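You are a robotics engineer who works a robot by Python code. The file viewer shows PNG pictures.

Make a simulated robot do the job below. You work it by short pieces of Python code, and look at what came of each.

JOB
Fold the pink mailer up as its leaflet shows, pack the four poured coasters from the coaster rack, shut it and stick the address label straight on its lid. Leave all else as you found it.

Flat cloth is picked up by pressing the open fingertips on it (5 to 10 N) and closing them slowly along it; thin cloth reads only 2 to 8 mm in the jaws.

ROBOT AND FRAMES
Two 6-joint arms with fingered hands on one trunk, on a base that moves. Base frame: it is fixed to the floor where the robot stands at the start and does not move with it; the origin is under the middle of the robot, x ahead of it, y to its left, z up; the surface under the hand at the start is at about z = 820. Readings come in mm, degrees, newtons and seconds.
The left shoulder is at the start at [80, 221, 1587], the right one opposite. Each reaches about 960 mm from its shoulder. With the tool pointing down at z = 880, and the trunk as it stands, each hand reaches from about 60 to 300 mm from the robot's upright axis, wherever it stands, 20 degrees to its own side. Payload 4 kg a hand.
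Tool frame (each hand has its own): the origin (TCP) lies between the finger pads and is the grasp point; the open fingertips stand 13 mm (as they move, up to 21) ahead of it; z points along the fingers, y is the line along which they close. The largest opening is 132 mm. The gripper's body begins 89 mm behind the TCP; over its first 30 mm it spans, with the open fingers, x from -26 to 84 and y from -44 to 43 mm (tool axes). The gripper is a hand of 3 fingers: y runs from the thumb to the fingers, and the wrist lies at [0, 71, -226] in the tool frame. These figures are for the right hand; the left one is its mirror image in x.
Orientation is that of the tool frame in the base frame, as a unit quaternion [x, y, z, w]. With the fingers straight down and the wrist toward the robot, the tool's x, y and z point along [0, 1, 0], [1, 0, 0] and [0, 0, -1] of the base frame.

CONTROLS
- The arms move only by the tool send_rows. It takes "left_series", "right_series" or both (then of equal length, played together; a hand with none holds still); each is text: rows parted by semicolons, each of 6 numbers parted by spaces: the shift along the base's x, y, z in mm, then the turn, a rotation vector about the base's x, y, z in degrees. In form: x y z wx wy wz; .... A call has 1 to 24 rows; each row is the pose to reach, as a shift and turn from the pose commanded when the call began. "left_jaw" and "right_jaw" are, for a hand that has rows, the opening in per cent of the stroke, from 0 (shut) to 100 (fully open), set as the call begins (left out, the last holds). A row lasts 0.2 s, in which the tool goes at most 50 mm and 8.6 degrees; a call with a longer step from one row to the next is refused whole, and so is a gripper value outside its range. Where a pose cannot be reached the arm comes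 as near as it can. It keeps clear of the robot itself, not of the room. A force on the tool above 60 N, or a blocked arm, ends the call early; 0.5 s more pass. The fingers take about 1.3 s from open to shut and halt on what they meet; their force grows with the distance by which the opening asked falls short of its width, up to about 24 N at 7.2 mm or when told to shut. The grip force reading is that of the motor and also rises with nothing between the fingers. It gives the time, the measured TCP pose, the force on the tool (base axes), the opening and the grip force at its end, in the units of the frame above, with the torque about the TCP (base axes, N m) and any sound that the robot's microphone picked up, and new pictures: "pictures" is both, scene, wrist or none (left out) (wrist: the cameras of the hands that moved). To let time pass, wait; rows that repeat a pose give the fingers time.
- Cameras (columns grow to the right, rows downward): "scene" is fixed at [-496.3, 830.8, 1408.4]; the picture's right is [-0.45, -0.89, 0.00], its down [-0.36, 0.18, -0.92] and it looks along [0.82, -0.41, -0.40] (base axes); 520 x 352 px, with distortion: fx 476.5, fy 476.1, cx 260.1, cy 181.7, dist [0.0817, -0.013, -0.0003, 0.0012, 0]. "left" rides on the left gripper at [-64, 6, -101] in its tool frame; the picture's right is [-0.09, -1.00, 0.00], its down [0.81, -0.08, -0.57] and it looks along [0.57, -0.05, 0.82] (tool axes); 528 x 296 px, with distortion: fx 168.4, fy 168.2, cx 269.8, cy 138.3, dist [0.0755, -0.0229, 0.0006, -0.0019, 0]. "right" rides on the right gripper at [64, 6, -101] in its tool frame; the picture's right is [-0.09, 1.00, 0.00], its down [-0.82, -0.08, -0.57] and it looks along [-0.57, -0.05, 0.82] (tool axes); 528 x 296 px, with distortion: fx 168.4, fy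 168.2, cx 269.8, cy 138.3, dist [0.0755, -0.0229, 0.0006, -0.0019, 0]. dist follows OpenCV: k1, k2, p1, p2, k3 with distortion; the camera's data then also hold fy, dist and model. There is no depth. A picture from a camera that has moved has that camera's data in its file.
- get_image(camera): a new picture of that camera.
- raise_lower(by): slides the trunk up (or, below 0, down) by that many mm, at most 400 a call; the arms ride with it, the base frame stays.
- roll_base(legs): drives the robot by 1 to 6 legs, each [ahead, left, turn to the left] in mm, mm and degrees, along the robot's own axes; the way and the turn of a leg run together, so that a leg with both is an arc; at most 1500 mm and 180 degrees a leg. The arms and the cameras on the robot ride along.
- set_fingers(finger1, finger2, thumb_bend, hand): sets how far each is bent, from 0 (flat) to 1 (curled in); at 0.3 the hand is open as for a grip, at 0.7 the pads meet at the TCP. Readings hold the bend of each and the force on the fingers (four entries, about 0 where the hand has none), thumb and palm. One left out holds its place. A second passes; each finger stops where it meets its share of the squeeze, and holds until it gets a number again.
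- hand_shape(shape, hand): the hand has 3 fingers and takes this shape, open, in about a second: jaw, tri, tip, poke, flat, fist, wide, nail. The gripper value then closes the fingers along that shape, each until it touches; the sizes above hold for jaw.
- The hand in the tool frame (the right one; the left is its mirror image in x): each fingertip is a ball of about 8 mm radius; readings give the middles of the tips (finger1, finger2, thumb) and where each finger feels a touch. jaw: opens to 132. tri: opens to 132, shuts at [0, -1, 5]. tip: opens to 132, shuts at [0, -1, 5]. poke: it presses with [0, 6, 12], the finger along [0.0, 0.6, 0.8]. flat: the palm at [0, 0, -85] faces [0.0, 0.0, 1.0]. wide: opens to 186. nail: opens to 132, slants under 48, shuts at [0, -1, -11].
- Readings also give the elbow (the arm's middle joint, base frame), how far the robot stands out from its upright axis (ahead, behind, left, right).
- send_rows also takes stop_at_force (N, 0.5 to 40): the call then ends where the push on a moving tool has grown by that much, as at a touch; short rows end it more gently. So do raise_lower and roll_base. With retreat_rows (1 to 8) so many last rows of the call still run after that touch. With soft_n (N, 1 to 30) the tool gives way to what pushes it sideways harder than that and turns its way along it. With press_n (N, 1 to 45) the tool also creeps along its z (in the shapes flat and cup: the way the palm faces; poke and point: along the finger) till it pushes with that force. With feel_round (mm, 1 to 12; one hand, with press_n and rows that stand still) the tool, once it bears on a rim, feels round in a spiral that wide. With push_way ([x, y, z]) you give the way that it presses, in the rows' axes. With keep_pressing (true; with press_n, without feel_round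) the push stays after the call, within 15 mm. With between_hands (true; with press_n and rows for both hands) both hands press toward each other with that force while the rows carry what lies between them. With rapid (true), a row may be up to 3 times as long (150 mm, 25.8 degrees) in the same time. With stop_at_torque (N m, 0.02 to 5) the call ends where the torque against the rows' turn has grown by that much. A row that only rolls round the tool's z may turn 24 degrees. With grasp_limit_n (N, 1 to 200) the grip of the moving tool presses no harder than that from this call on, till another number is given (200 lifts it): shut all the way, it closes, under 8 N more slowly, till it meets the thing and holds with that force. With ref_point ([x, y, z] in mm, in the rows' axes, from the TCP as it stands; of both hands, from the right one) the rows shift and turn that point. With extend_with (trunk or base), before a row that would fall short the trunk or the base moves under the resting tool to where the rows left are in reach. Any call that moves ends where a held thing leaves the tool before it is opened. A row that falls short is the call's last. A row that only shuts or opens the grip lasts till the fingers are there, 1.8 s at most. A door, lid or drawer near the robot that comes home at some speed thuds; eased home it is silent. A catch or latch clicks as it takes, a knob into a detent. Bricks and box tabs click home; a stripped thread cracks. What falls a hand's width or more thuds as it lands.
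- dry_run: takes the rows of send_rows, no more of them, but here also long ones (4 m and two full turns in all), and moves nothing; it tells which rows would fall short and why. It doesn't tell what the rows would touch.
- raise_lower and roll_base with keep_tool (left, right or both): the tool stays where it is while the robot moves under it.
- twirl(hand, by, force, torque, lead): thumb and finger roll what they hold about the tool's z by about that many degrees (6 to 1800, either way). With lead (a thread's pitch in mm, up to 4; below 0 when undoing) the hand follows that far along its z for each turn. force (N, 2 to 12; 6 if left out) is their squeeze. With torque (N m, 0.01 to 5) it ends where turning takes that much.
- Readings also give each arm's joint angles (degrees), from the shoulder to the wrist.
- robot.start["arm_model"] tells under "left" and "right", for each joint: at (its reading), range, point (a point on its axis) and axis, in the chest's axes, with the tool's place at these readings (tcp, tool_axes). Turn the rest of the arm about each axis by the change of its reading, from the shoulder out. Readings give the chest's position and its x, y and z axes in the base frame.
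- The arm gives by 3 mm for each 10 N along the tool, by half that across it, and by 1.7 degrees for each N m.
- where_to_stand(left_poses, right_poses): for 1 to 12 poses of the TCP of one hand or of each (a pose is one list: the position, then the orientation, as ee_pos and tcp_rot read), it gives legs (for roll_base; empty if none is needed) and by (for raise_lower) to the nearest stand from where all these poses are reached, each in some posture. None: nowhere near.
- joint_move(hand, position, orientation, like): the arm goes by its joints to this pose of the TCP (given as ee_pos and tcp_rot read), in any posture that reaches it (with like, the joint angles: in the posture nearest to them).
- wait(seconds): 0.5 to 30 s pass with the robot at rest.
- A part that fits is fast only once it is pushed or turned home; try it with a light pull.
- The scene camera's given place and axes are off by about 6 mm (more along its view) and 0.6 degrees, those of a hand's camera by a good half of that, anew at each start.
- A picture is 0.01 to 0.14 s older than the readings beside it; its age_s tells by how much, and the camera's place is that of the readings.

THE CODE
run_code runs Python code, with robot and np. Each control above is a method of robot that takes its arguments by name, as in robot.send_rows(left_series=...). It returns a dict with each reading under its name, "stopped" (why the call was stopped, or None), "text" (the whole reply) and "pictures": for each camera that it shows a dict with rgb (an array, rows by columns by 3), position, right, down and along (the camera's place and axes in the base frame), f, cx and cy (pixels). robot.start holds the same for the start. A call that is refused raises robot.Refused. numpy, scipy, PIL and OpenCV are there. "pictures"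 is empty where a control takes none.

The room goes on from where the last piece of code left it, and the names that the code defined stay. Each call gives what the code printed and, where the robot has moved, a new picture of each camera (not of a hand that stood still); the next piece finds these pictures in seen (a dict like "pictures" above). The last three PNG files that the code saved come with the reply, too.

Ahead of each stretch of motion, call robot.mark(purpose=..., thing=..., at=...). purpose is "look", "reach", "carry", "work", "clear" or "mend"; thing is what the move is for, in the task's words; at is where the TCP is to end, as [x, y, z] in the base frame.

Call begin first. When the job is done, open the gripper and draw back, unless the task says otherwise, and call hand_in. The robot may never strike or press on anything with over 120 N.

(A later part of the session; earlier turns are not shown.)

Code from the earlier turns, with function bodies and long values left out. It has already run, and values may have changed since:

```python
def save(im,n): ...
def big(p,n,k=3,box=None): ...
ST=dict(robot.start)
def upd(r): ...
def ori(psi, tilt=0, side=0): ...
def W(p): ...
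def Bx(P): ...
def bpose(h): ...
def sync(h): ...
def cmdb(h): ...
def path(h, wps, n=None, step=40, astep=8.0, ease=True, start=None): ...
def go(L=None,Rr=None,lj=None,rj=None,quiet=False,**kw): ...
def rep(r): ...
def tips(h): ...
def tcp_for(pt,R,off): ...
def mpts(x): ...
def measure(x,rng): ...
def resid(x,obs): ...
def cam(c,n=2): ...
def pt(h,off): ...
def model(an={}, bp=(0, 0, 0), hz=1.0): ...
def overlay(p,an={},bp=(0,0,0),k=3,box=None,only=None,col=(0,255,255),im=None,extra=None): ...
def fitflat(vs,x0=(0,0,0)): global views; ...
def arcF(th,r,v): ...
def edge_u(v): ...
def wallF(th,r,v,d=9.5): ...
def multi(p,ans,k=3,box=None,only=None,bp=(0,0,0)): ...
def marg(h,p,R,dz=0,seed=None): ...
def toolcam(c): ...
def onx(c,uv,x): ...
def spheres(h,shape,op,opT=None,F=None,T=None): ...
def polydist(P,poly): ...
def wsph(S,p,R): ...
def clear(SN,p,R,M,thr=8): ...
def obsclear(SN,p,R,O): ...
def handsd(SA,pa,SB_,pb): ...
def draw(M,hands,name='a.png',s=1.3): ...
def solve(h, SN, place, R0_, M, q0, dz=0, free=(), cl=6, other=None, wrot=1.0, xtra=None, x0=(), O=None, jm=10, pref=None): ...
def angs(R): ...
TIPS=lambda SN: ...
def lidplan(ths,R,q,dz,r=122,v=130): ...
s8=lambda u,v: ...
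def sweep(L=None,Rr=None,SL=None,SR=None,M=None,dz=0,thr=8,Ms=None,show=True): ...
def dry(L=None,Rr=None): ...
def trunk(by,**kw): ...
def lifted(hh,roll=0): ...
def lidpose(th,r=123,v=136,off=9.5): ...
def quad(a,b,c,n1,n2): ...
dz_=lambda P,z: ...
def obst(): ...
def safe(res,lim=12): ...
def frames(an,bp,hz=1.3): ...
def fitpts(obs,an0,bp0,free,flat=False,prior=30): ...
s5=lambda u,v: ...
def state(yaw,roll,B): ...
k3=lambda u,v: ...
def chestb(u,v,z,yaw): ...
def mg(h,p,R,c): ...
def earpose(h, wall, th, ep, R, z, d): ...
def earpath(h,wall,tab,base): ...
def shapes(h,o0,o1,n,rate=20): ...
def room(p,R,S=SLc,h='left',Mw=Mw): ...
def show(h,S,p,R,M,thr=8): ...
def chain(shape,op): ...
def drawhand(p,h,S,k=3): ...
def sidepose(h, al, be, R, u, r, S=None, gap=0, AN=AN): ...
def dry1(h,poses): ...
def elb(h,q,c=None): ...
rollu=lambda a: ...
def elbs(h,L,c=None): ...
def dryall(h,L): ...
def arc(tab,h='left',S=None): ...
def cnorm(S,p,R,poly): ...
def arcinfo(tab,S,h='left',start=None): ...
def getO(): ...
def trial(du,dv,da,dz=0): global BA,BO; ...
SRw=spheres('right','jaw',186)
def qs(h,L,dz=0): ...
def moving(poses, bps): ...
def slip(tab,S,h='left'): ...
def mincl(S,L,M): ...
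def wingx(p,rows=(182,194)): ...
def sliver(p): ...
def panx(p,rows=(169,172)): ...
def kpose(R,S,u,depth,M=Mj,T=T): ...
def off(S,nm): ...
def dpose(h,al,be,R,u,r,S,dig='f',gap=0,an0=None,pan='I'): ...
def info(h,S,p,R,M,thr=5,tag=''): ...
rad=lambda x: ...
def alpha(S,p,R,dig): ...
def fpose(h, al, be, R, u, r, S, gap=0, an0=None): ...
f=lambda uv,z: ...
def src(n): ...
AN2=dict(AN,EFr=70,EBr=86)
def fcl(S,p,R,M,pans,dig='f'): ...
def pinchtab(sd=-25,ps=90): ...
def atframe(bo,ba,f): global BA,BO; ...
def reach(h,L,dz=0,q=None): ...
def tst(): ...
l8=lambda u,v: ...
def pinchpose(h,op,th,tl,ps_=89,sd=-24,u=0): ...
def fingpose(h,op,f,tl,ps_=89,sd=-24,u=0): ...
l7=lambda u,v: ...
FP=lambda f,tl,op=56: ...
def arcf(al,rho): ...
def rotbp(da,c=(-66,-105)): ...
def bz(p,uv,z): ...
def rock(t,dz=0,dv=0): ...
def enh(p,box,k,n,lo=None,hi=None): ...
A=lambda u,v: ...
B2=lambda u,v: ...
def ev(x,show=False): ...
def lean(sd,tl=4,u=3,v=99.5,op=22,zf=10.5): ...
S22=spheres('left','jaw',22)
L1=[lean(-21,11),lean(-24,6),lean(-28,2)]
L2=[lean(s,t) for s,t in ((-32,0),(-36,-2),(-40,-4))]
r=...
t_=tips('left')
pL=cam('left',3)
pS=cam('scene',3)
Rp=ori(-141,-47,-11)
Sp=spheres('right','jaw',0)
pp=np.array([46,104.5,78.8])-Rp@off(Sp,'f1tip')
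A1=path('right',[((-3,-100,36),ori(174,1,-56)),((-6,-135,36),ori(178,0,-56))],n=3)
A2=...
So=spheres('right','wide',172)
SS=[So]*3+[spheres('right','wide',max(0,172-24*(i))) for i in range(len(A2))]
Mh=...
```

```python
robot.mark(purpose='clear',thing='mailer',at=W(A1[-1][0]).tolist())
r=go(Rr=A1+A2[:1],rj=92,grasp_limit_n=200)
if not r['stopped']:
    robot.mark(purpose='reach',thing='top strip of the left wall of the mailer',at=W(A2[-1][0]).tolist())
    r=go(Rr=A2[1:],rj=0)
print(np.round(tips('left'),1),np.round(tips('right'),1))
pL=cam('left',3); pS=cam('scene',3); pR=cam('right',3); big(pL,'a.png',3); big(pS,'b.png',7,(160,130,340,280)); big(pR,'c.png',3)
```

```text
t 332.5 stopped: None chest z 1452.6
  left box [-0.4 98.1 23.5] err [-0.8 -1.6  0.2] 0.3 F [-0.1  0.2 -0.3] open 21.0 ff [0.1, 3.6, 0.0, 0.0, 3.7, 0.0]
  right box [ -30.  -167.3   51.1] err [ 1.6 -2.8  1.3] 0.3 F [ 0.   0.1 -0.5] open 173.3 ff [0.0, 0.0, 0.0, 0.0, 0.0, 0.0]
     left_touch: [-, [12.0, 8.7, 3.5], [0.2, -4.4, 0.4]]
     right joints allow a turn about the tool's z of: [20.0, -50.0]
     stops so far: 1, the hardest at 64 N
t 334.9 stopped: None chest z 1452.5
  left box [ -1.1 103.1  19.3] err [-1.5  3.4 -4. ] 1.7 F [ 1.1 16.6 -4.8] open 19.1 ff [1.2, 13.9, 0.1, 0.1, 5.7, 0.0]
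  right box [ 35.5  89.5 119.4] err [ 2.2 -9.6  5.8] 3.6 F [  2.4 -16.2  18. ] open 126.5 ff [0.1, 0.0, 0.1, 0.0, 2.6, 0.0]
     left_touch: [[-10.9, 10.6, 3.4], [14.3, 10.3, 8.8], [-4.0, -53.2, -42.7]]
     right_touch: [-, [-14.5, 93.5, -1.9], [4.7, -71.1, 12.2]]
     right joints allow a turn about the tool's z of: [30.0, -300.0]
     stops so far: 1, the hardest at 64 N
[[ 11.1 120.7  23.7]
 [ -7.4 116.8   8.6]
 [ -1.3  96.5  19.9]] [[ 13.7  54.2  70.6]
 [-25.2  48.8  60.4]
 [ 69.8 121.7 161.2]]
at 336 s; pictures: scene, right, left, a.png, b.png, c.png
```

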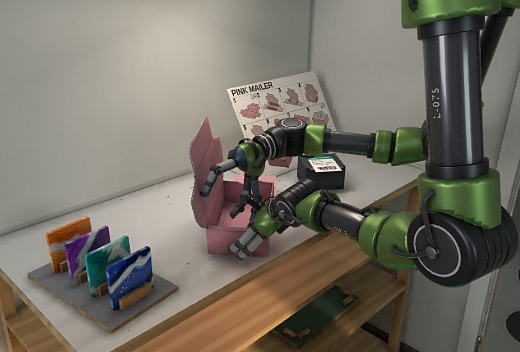

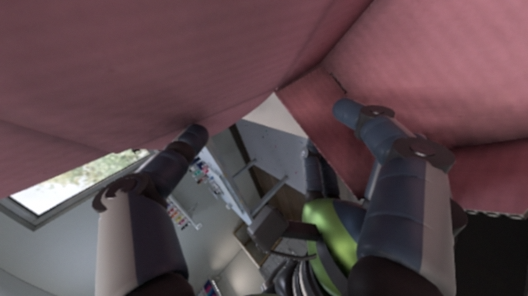

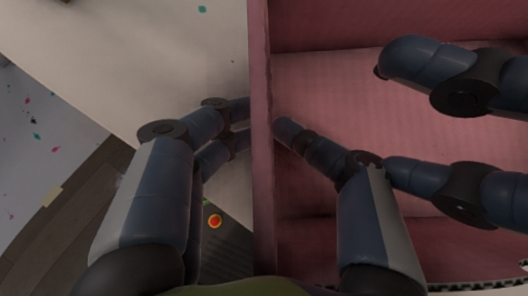

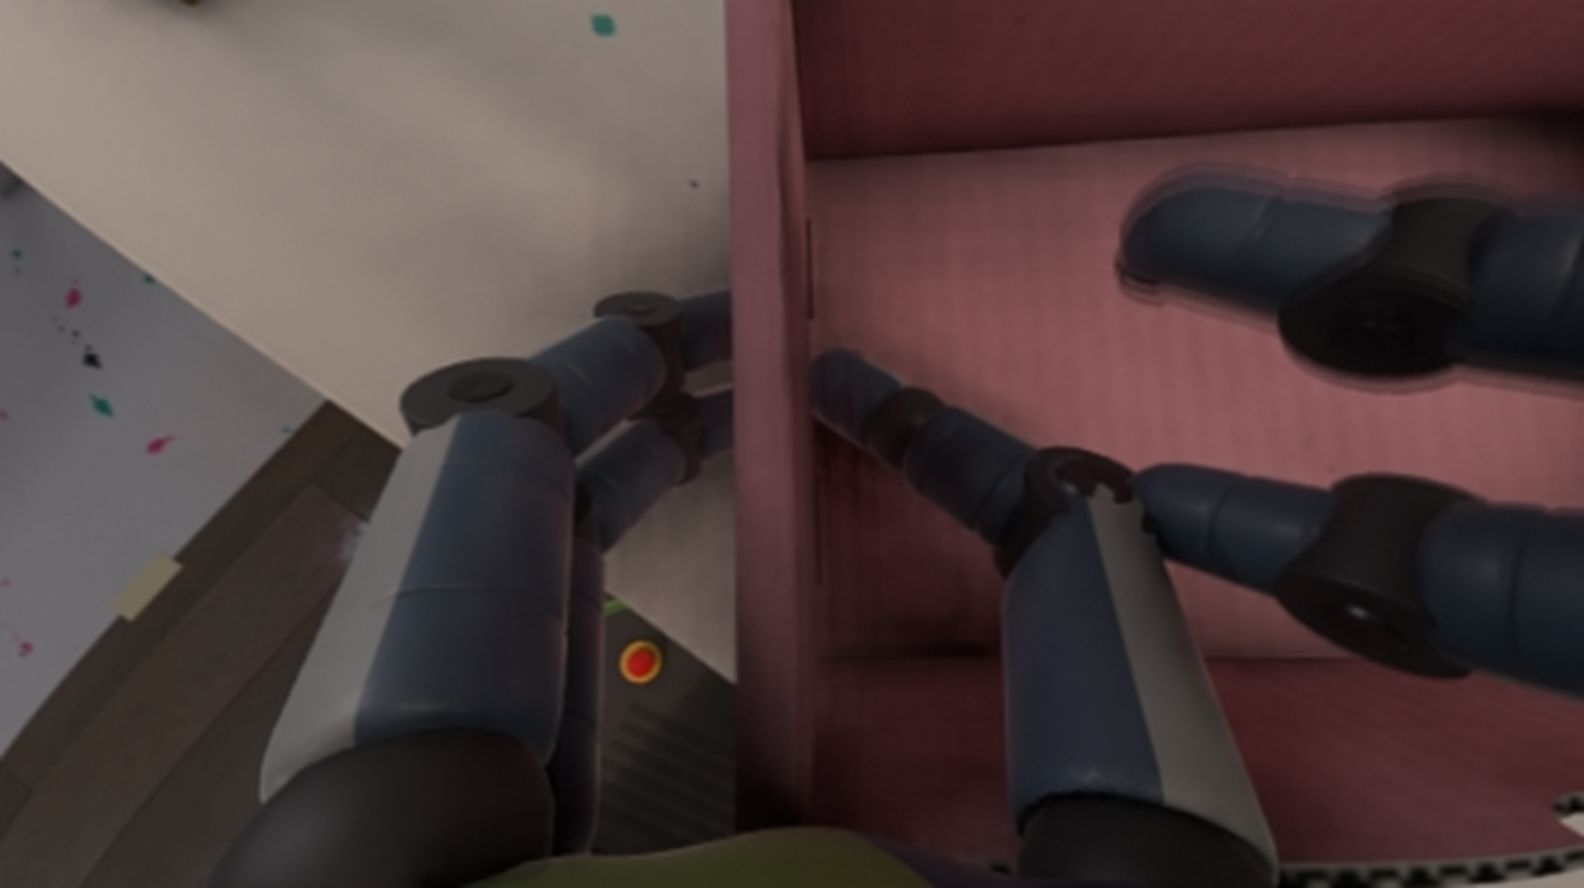

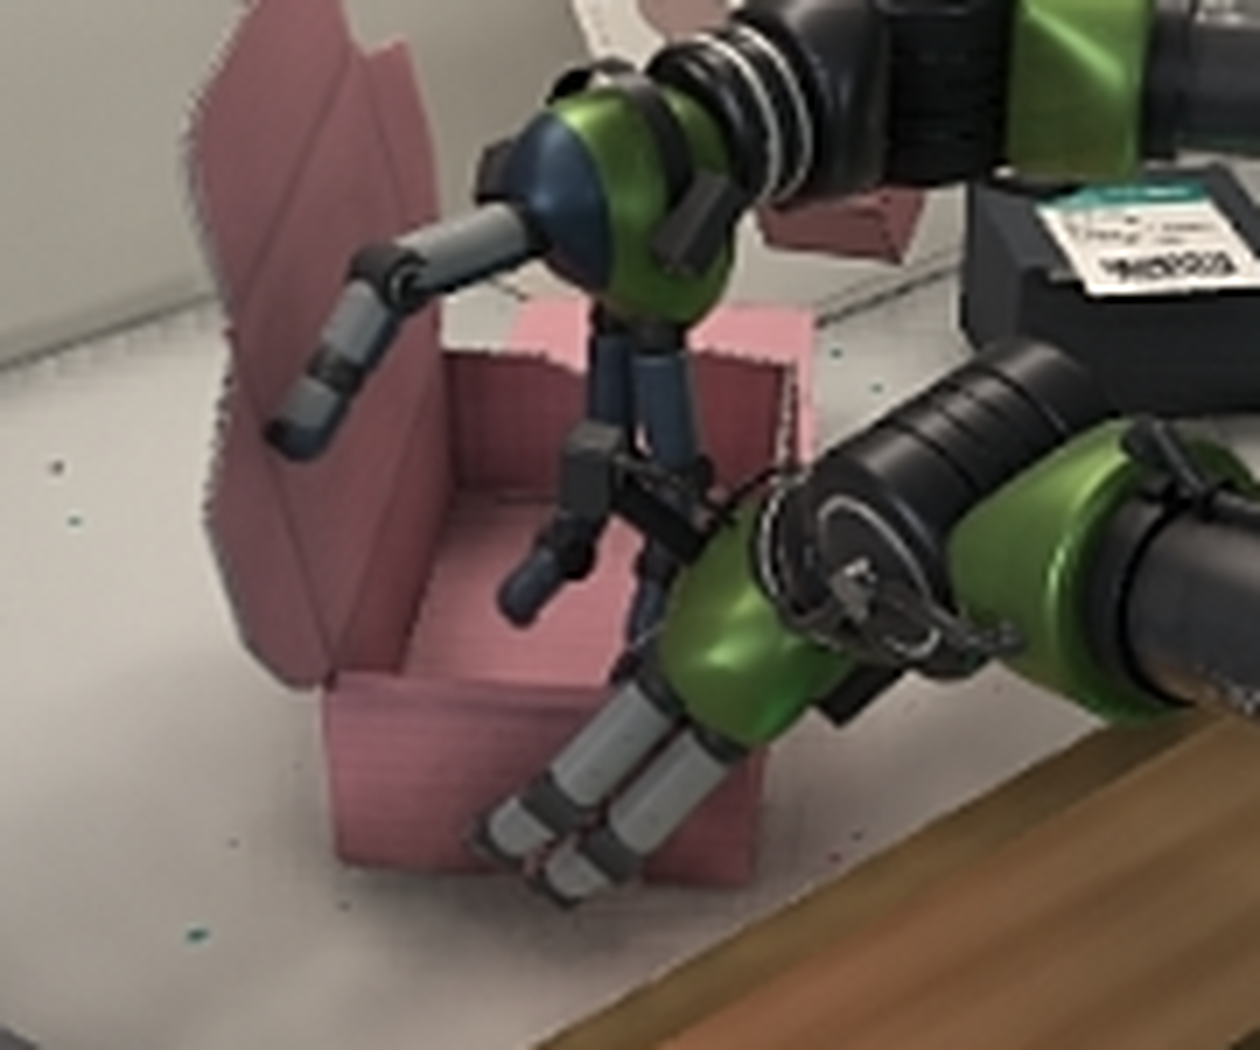

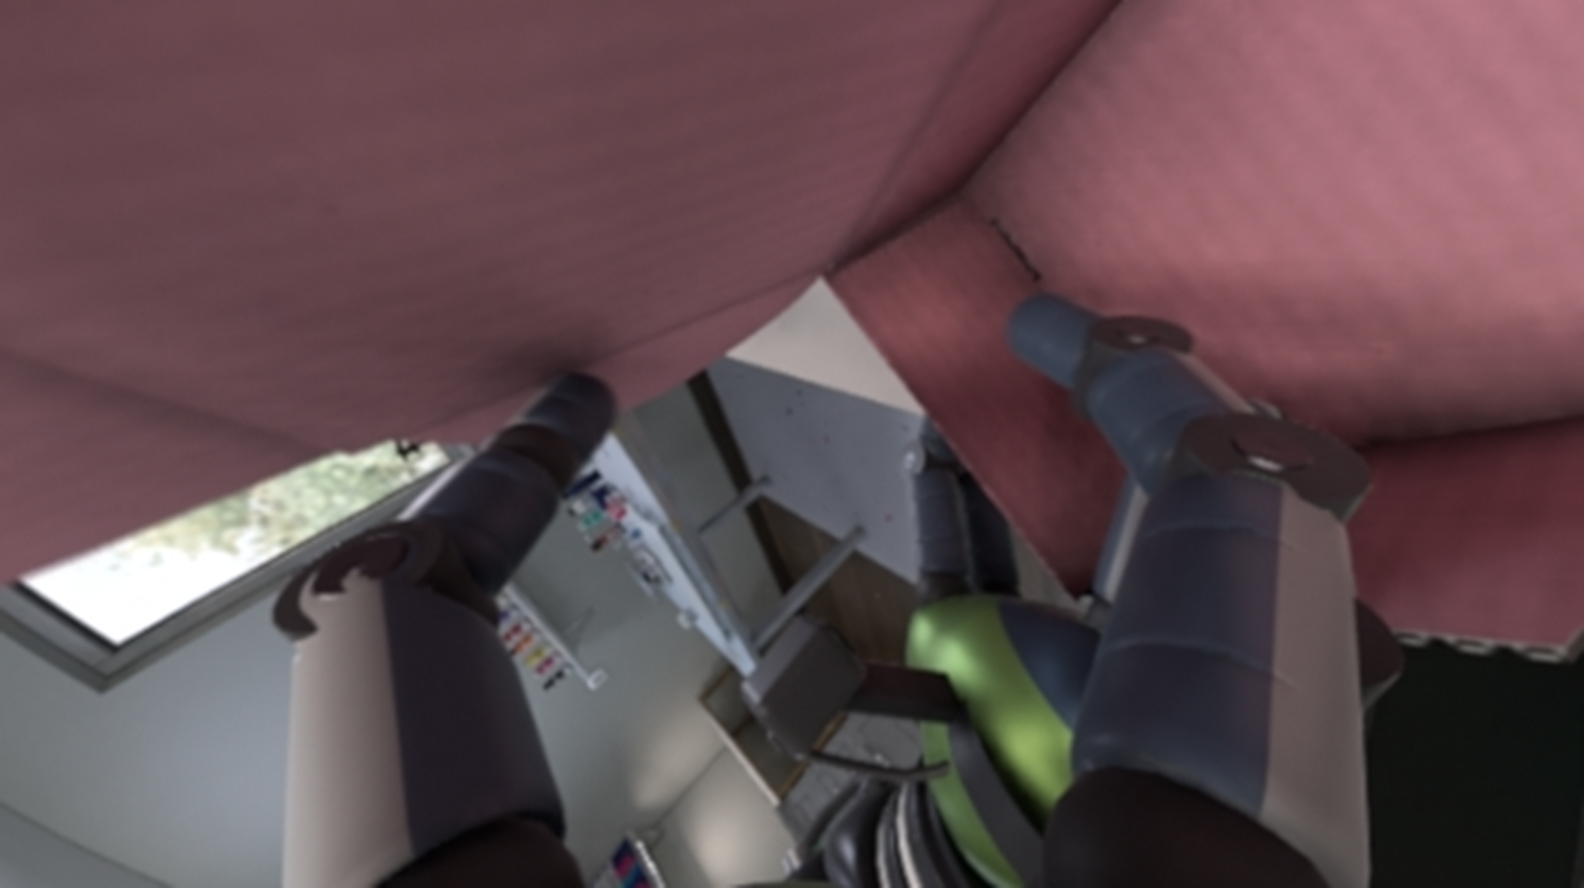

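```python
pa,Ra=bpose('right'); sync('right')
Bk=path('right',[(pa+[-6,-18,10],Ra),(pa+[-22,-48,18],Ra)],n=3)
print(dryall('right',Bk))
robot.mark(purpose='mend',thing='right hand touching the left hand',at=W(Bk[-1][0]).tolist())
r=go(Rr=Bk+[Bk[-1]]*2,rj=0,grasp_limit_n=200)
print(np.round(tips('left'),1),np.round(tips('right'),1))
pL=cam('left',3); pS=cam('scene',3); pR=cam('right',3); big(pL,'a.png',3); big(pS,'b.png',7,(160,130,340,280)); big(pR,'c.png',3)
```

```text
every row is in reach
t 339.4 stopped: None chest z 1452.8
  left box [  0.8 100.7  23. ] err [ 0.4  0.9 -0.3] 0.4 F [ 0.4 -1.1 -0.2] open 19.3 ff [0.2, 1.3, 0.0, 0.1, 1.4, 0.0]
  right box [ 12.7  50.7 131.6] err [-0.8  9.3 -5.8] 3.9 F [ 0.1  0.1 -0.3] open 34.1 ff [0.0, 0.1, 0.1, 0.0, 0.0, 0.0]
     left_mean force: [-0.06, -0.04, 0.32]
     left_touch: [-, [10.9, 8.3, 5.8], [1.1, -10.1, 5.1]]
     right_mean force: [-0.21, -0.23, 0.04]
     right joints allow a turn about the tool's z of: [40.0, -110.0]
     stops so far: 1, the hardest at 64 N
[[ 12.8 115.7  26.1]
 [ -4.  114.4  10. ]
 [  2.8  82.2  21.5]] [[ 21.2  44.6 122.4]
 [-45.4  18.1  70.3]
 [ 17.9  55.4 133.2]]
at 340 s; pictures: scene, right, left, a.png, b.png, c.png
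```

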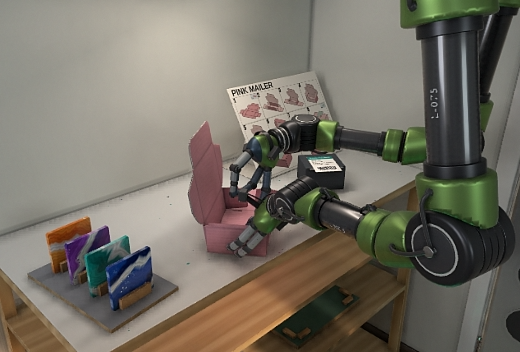

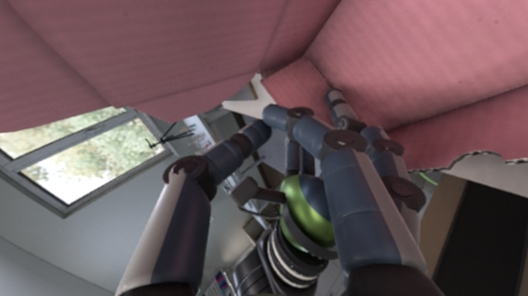

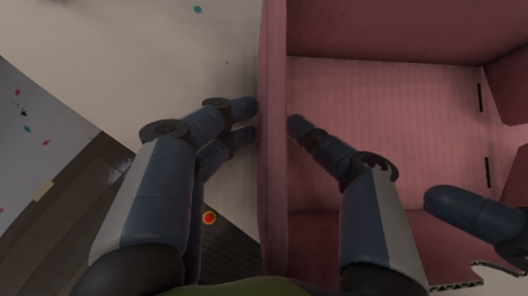

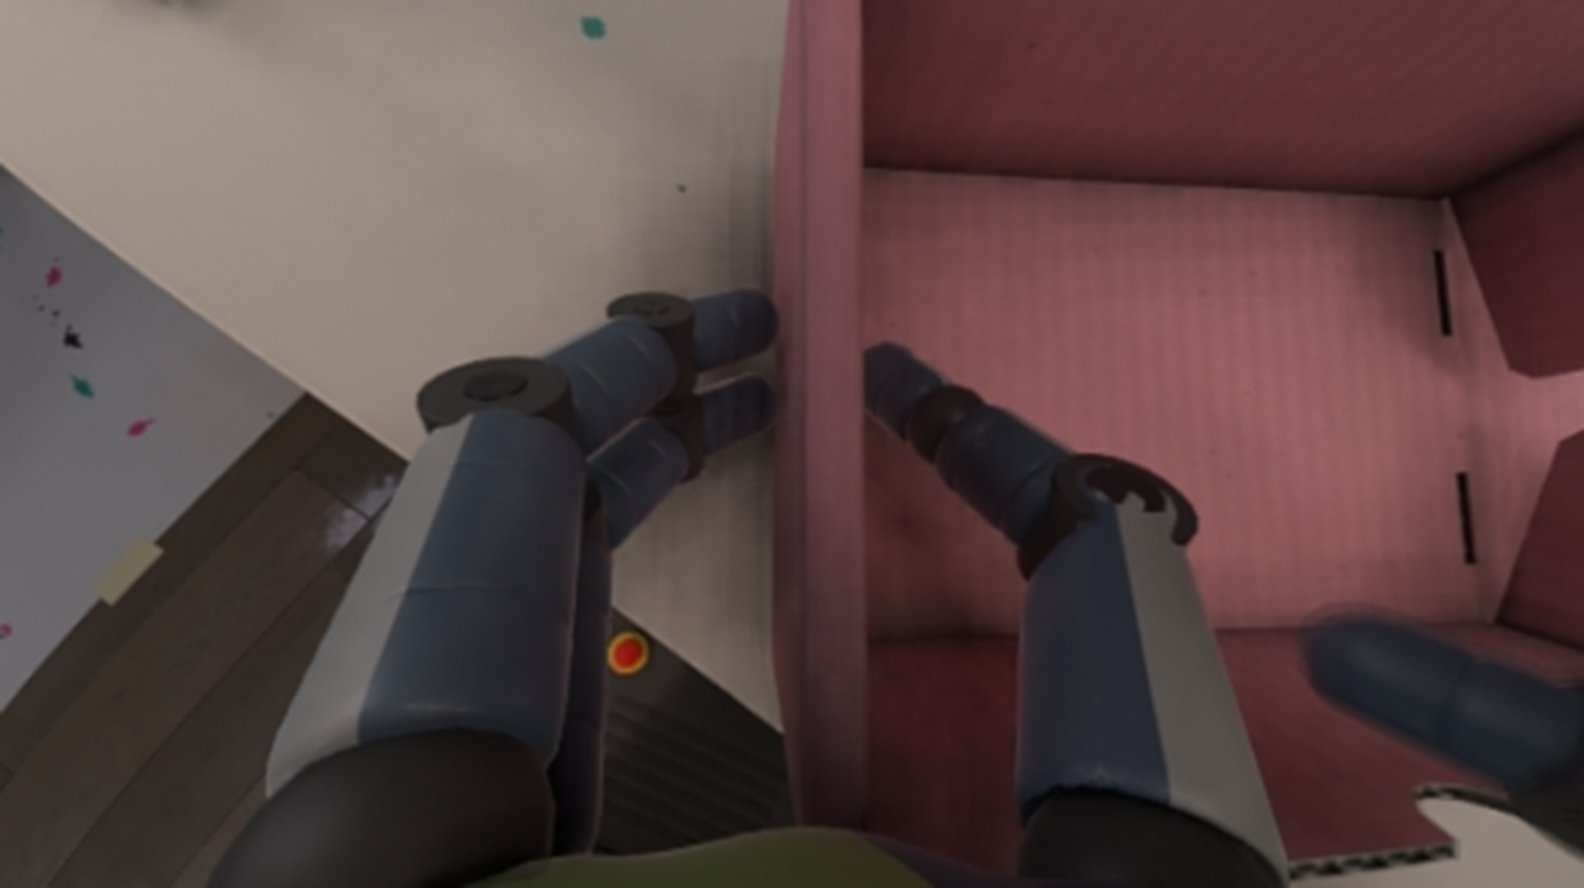

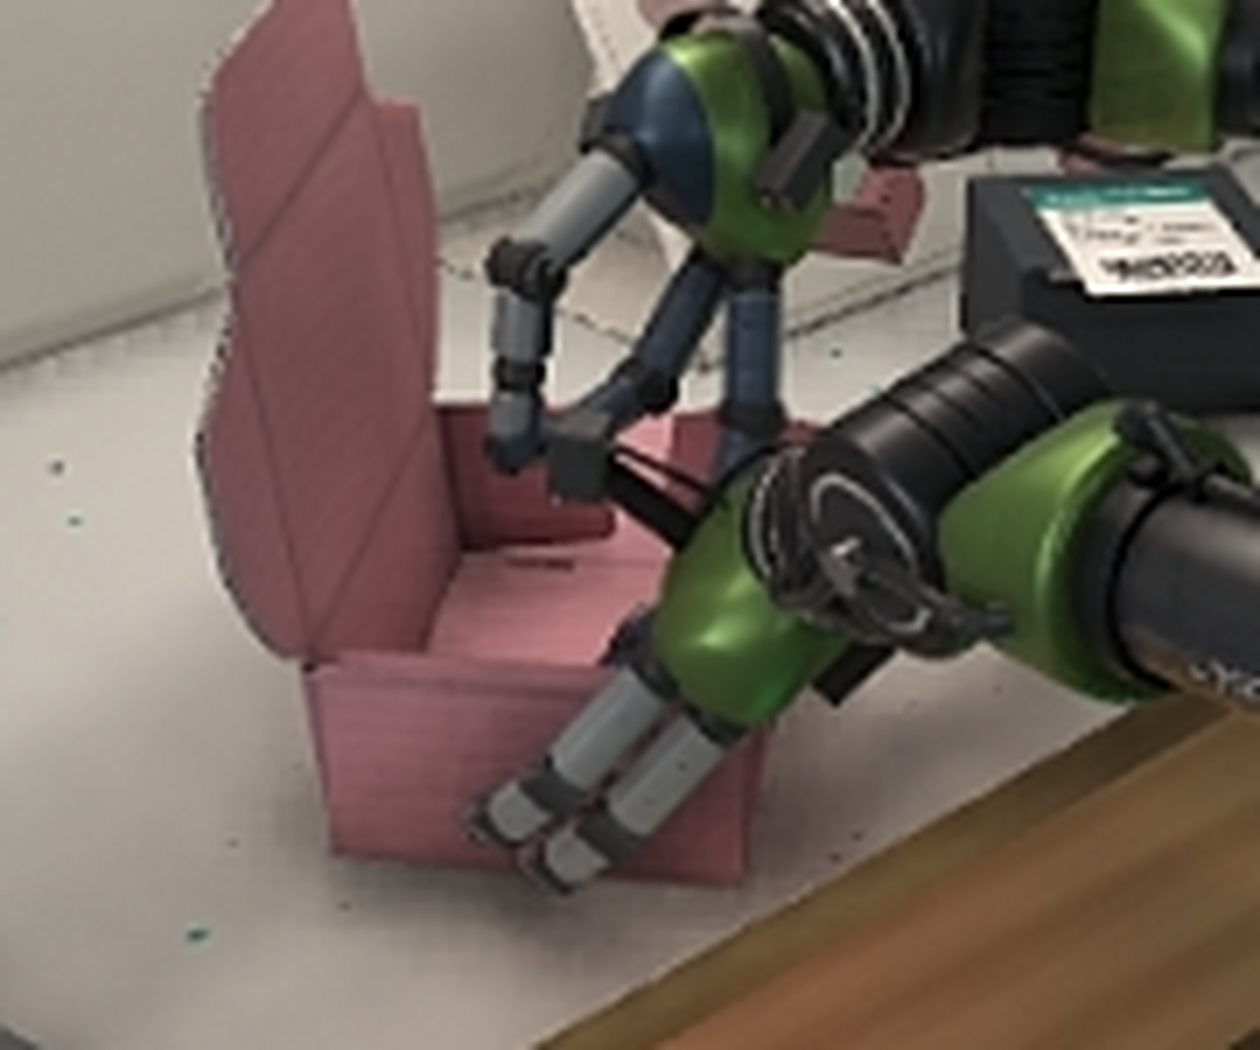

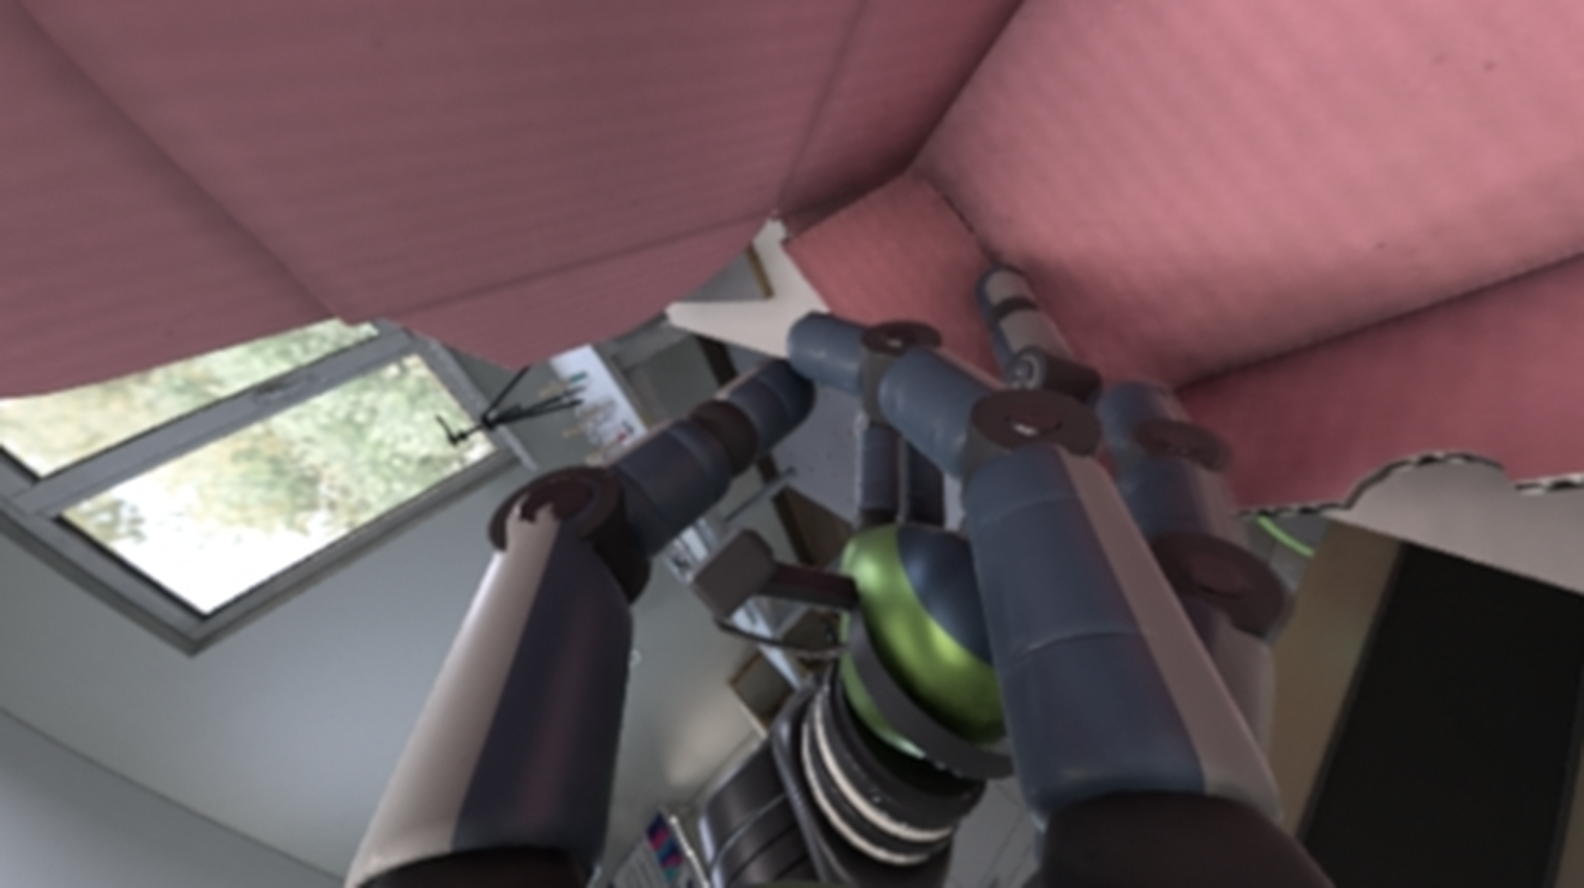

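```python
print(ST['right_bend'],ST['right_fingertips'])
r=upd(robot.set_fingers(finger2=0.7,hand='right')); rep(r)
print(ST['right_bend'],ST['right_fingertips'])
pL=cam('left',3); pS=cam('scene',3); pR=cam('right',3)
save(overlay(pS,dict(AN2,F=85,B=80,Sl=90,Il=168,EBr=70),k=7,box=(160,130,340,280),only=['base','F','B','L','Wl','Sl']),'a.png')
save(overlay(pL,dict(AN2,F=85,B=80,Sl=90,Il=168,EBr=70),only=['base','F','B','Sl','Pl']),'b.png')
```

```text
[0.71, 0.16, 0.7] [[11.5, 4.8, 6.2], [-12.0, 89.6, -4.4], [0.4, -5.9, 4.0]]
t 343.6 stopped: None chest z 1452.9
  left box [  0.9 100.6  23. ] err [ 0.4  0.9 -0.3] 0.4 F [ 0.3 -0.1  1.2] open 19.9 ff [0.2, 0.7, 0.0, 0.0, 1.1, 0.0]
  right box [ 12.9  50.7 131.4] err [-0.6  9.3 -6. ] 3.9 F [-0.3 -0.7 -0.5] open 0.7 ff [0.0, 0.0, 0.0, 0.1, 0.0, 0.0]
     left_mean force: [0.38, 0.0, 0.32]
     left_touch: [-, [10.6, 7.3, 6.1], [1.5, -12.6, 3.7]]
     right_mean force: [-0.07, 0.07, -0.06]
     stops so far: 1, the hardest at 64 N
[0.71, 0.69, 0.7] [[11.5, 4.8, 6.2], [-12.6, 8.8, 4.6], [0.4, -5.9, 4.0]]
at 344 s; pictures: scene, right, a.png, b.png
```

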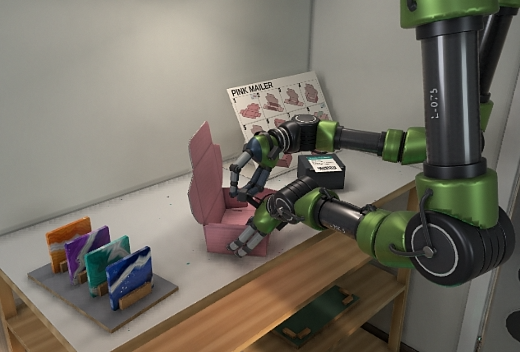

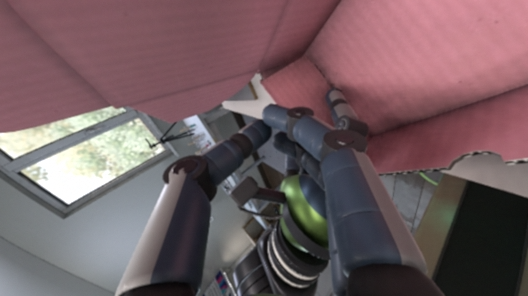

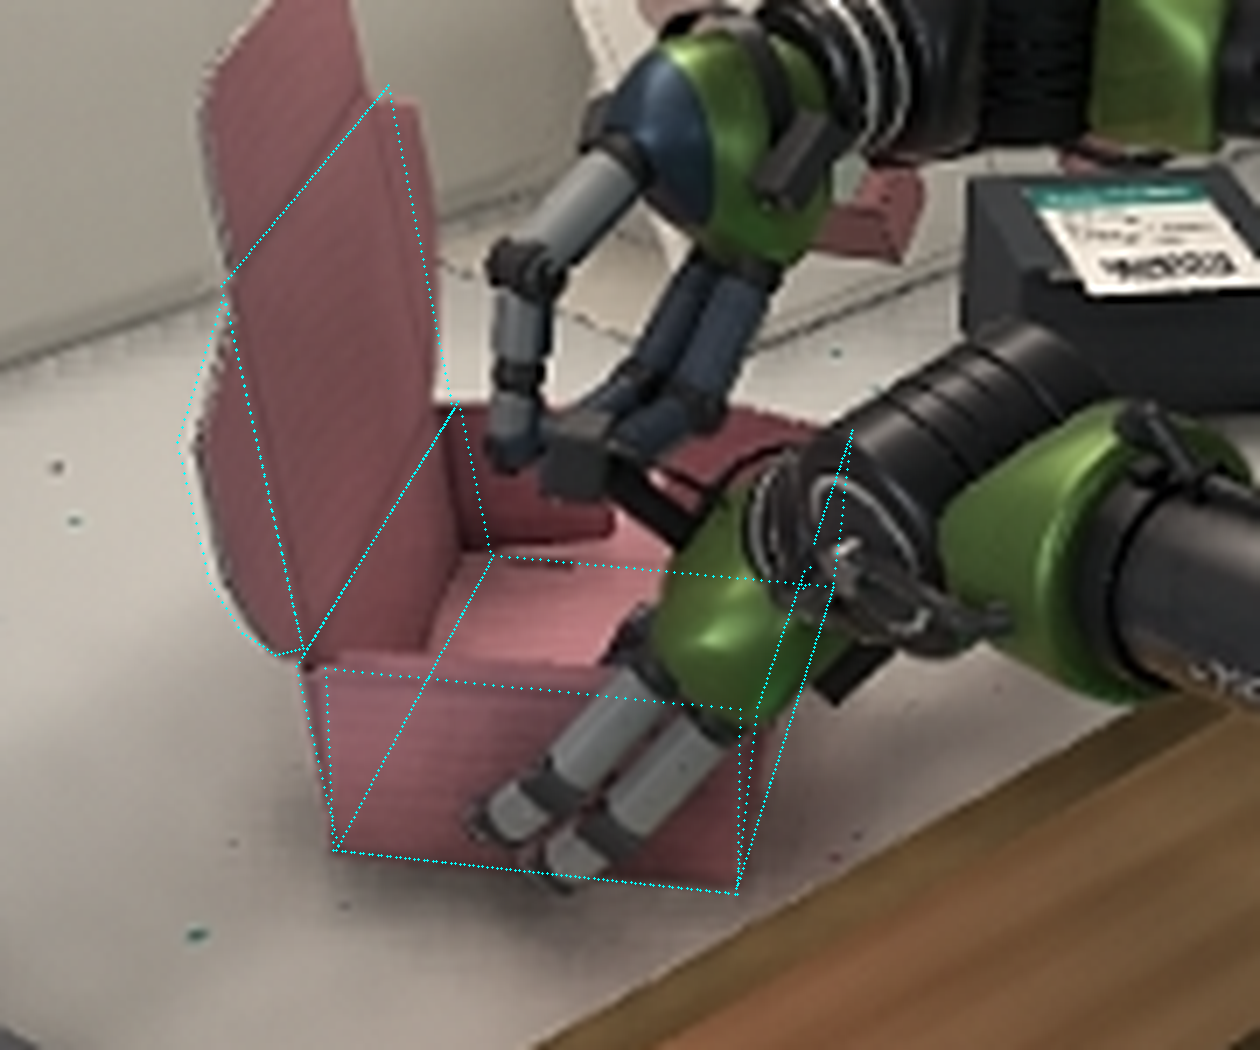

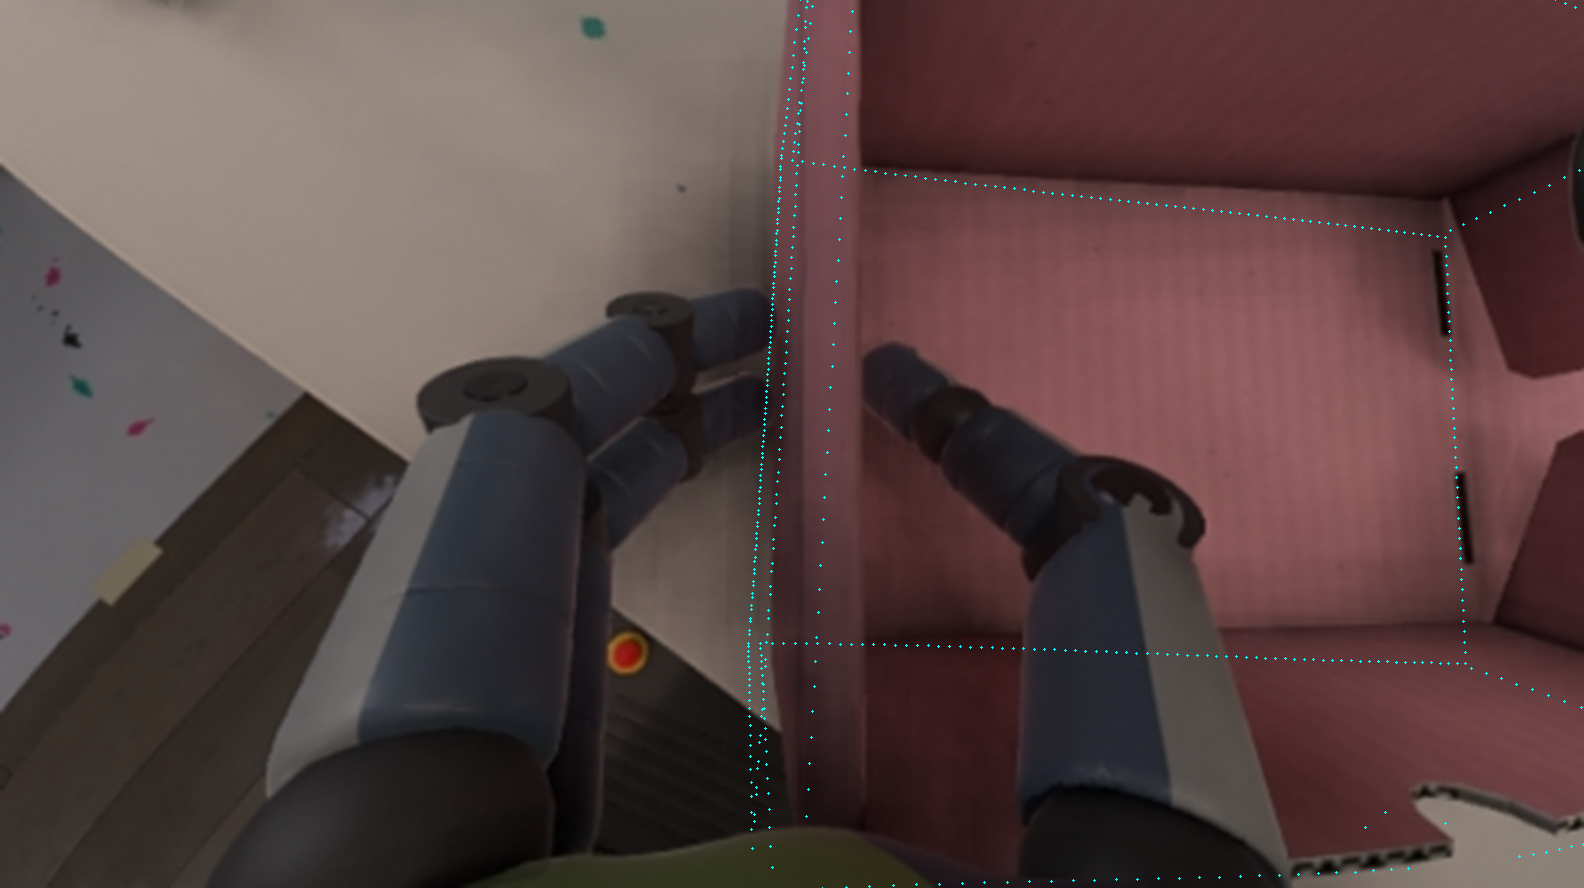

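```python
sync('right')
print('ridge',[ (bz(pL,k3(805,y),69.5),bz(pL,k3(860,y),73)) for y in (20,200,500)])
ft=np.array(ST['right_fingertips'])
pp=np.array([44,104,78.8])-Rp@ft[0]
Mh=model(dict(AN2,F=85,B=82,Sl=90,Il=168,EBr=70),(5,-1,2.7))
H=path('right',[(pp+[-10,-25,30],Rp),(pp+[-1,-2,16],Rp)],n=4)
sweep(Rr=H+[(pp,Rp)],SL=S22,SR=Sp,M=Mh,thr=10); print(dryall('right',H+[(pp,Rp)]))
robot.mark(purpose='reach',thing='top strip of the left wall of the mailer',at=W(pp).tolist())
r=go(Rr=H)
print(np.round(tips('right'),1))
pL=cam('left',3); pS=cam('scene',3); pR=cam('right',3); big(pL,'a.png',3); big(pS,'b.png',7,(160,130,340,280)); big(pR,'c.png',3)
```

```text
ridge [(array([[ 45.8, 108.2,  69.5]]), array([[ 44. , 100.7,  73. ]])), (array([[ 19.3, 106.7,  69.5]]), array([[18.4, 99.3, 73. ]])), (array([[-23.9, 104.1,  69.5]]), array([[-23.3,  97.1,  73. ]]))]
5 rows {'hands palm/f22': (30.9, 0), 'hands palm/f21': (17.1, 3), 'r f1tip-EBl': (0.5, 4), 'r f23-EBl': (9.0, 4), 'r f2tip-EBl': (9.4, 4), 'r f13-EBl': (4.5, 4), 'r f23-Sl': (2.6, 4), 'r f22-Sl': (3.9, 4), 'r f13-Sl': (5.9, 4), 'r f2tip-Sl': (5.3, 4), 'r f1tip-Sl': (1.6, 4), 'r f23-Pl': (2.4, 4), 'r f22-Pl': (1.2, 4), 'r f12-Pl': (8.9, 4), 'r f13-Pl': (0.5, 4), 'r f2tip-Pl': (5.3, 4), 'r f1tip-Pl': (-2.0, 4), 'r f23-Il': (2.9, 4), 'r f22-Il': (1.2, 4), 'r f12-Il': (8.9, 4), 'r f13-Il': (0.5, 4), 'r f2tip-Il': (9.9, 4), 'r f1tip-Il': (-2.0, 4), 'hands th1/f21': (11.3, 4)}
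  end q {'left': [-22, -22, 105, 16, -27, 111], 'right': [-24, 1, 83, 92, -48, 92]}
every row is in reach
t 345.0 stopped: None chest z 1452.8
  left box [  0.9 100.6  23.1] err [ 0.4  0.9 -0.2] 0.4 F [ 0.9 -0.5 -0.4] open 20.0 ff [0.0, 0.7, 0.0, 0.0, 1.1, 0.0]
  right box [ 32.7 107.9 104.9] err [-1.7 -0.2  0.9] 0.3 F [0.2 0.  0.5] open 0.7 ff [0.0, 0.1, 0.1, 0.0, 0.0, 0.0]
     left_touch: [-, [11.1, 7.8, 6.6], [1.1, -11.6, 4.5]]
     right joints allow a turn about the tool's z of: [30.0, -300.0]
     stops so far: 1, the hardest at 64 N
[[ 41.3 101.8  95.7]
 [ 21.4 116.   97.5]
 [ 37.9 112.6 106.5]]
at 345 s; pictures: scene, right, a.png, b.png, c.png
```

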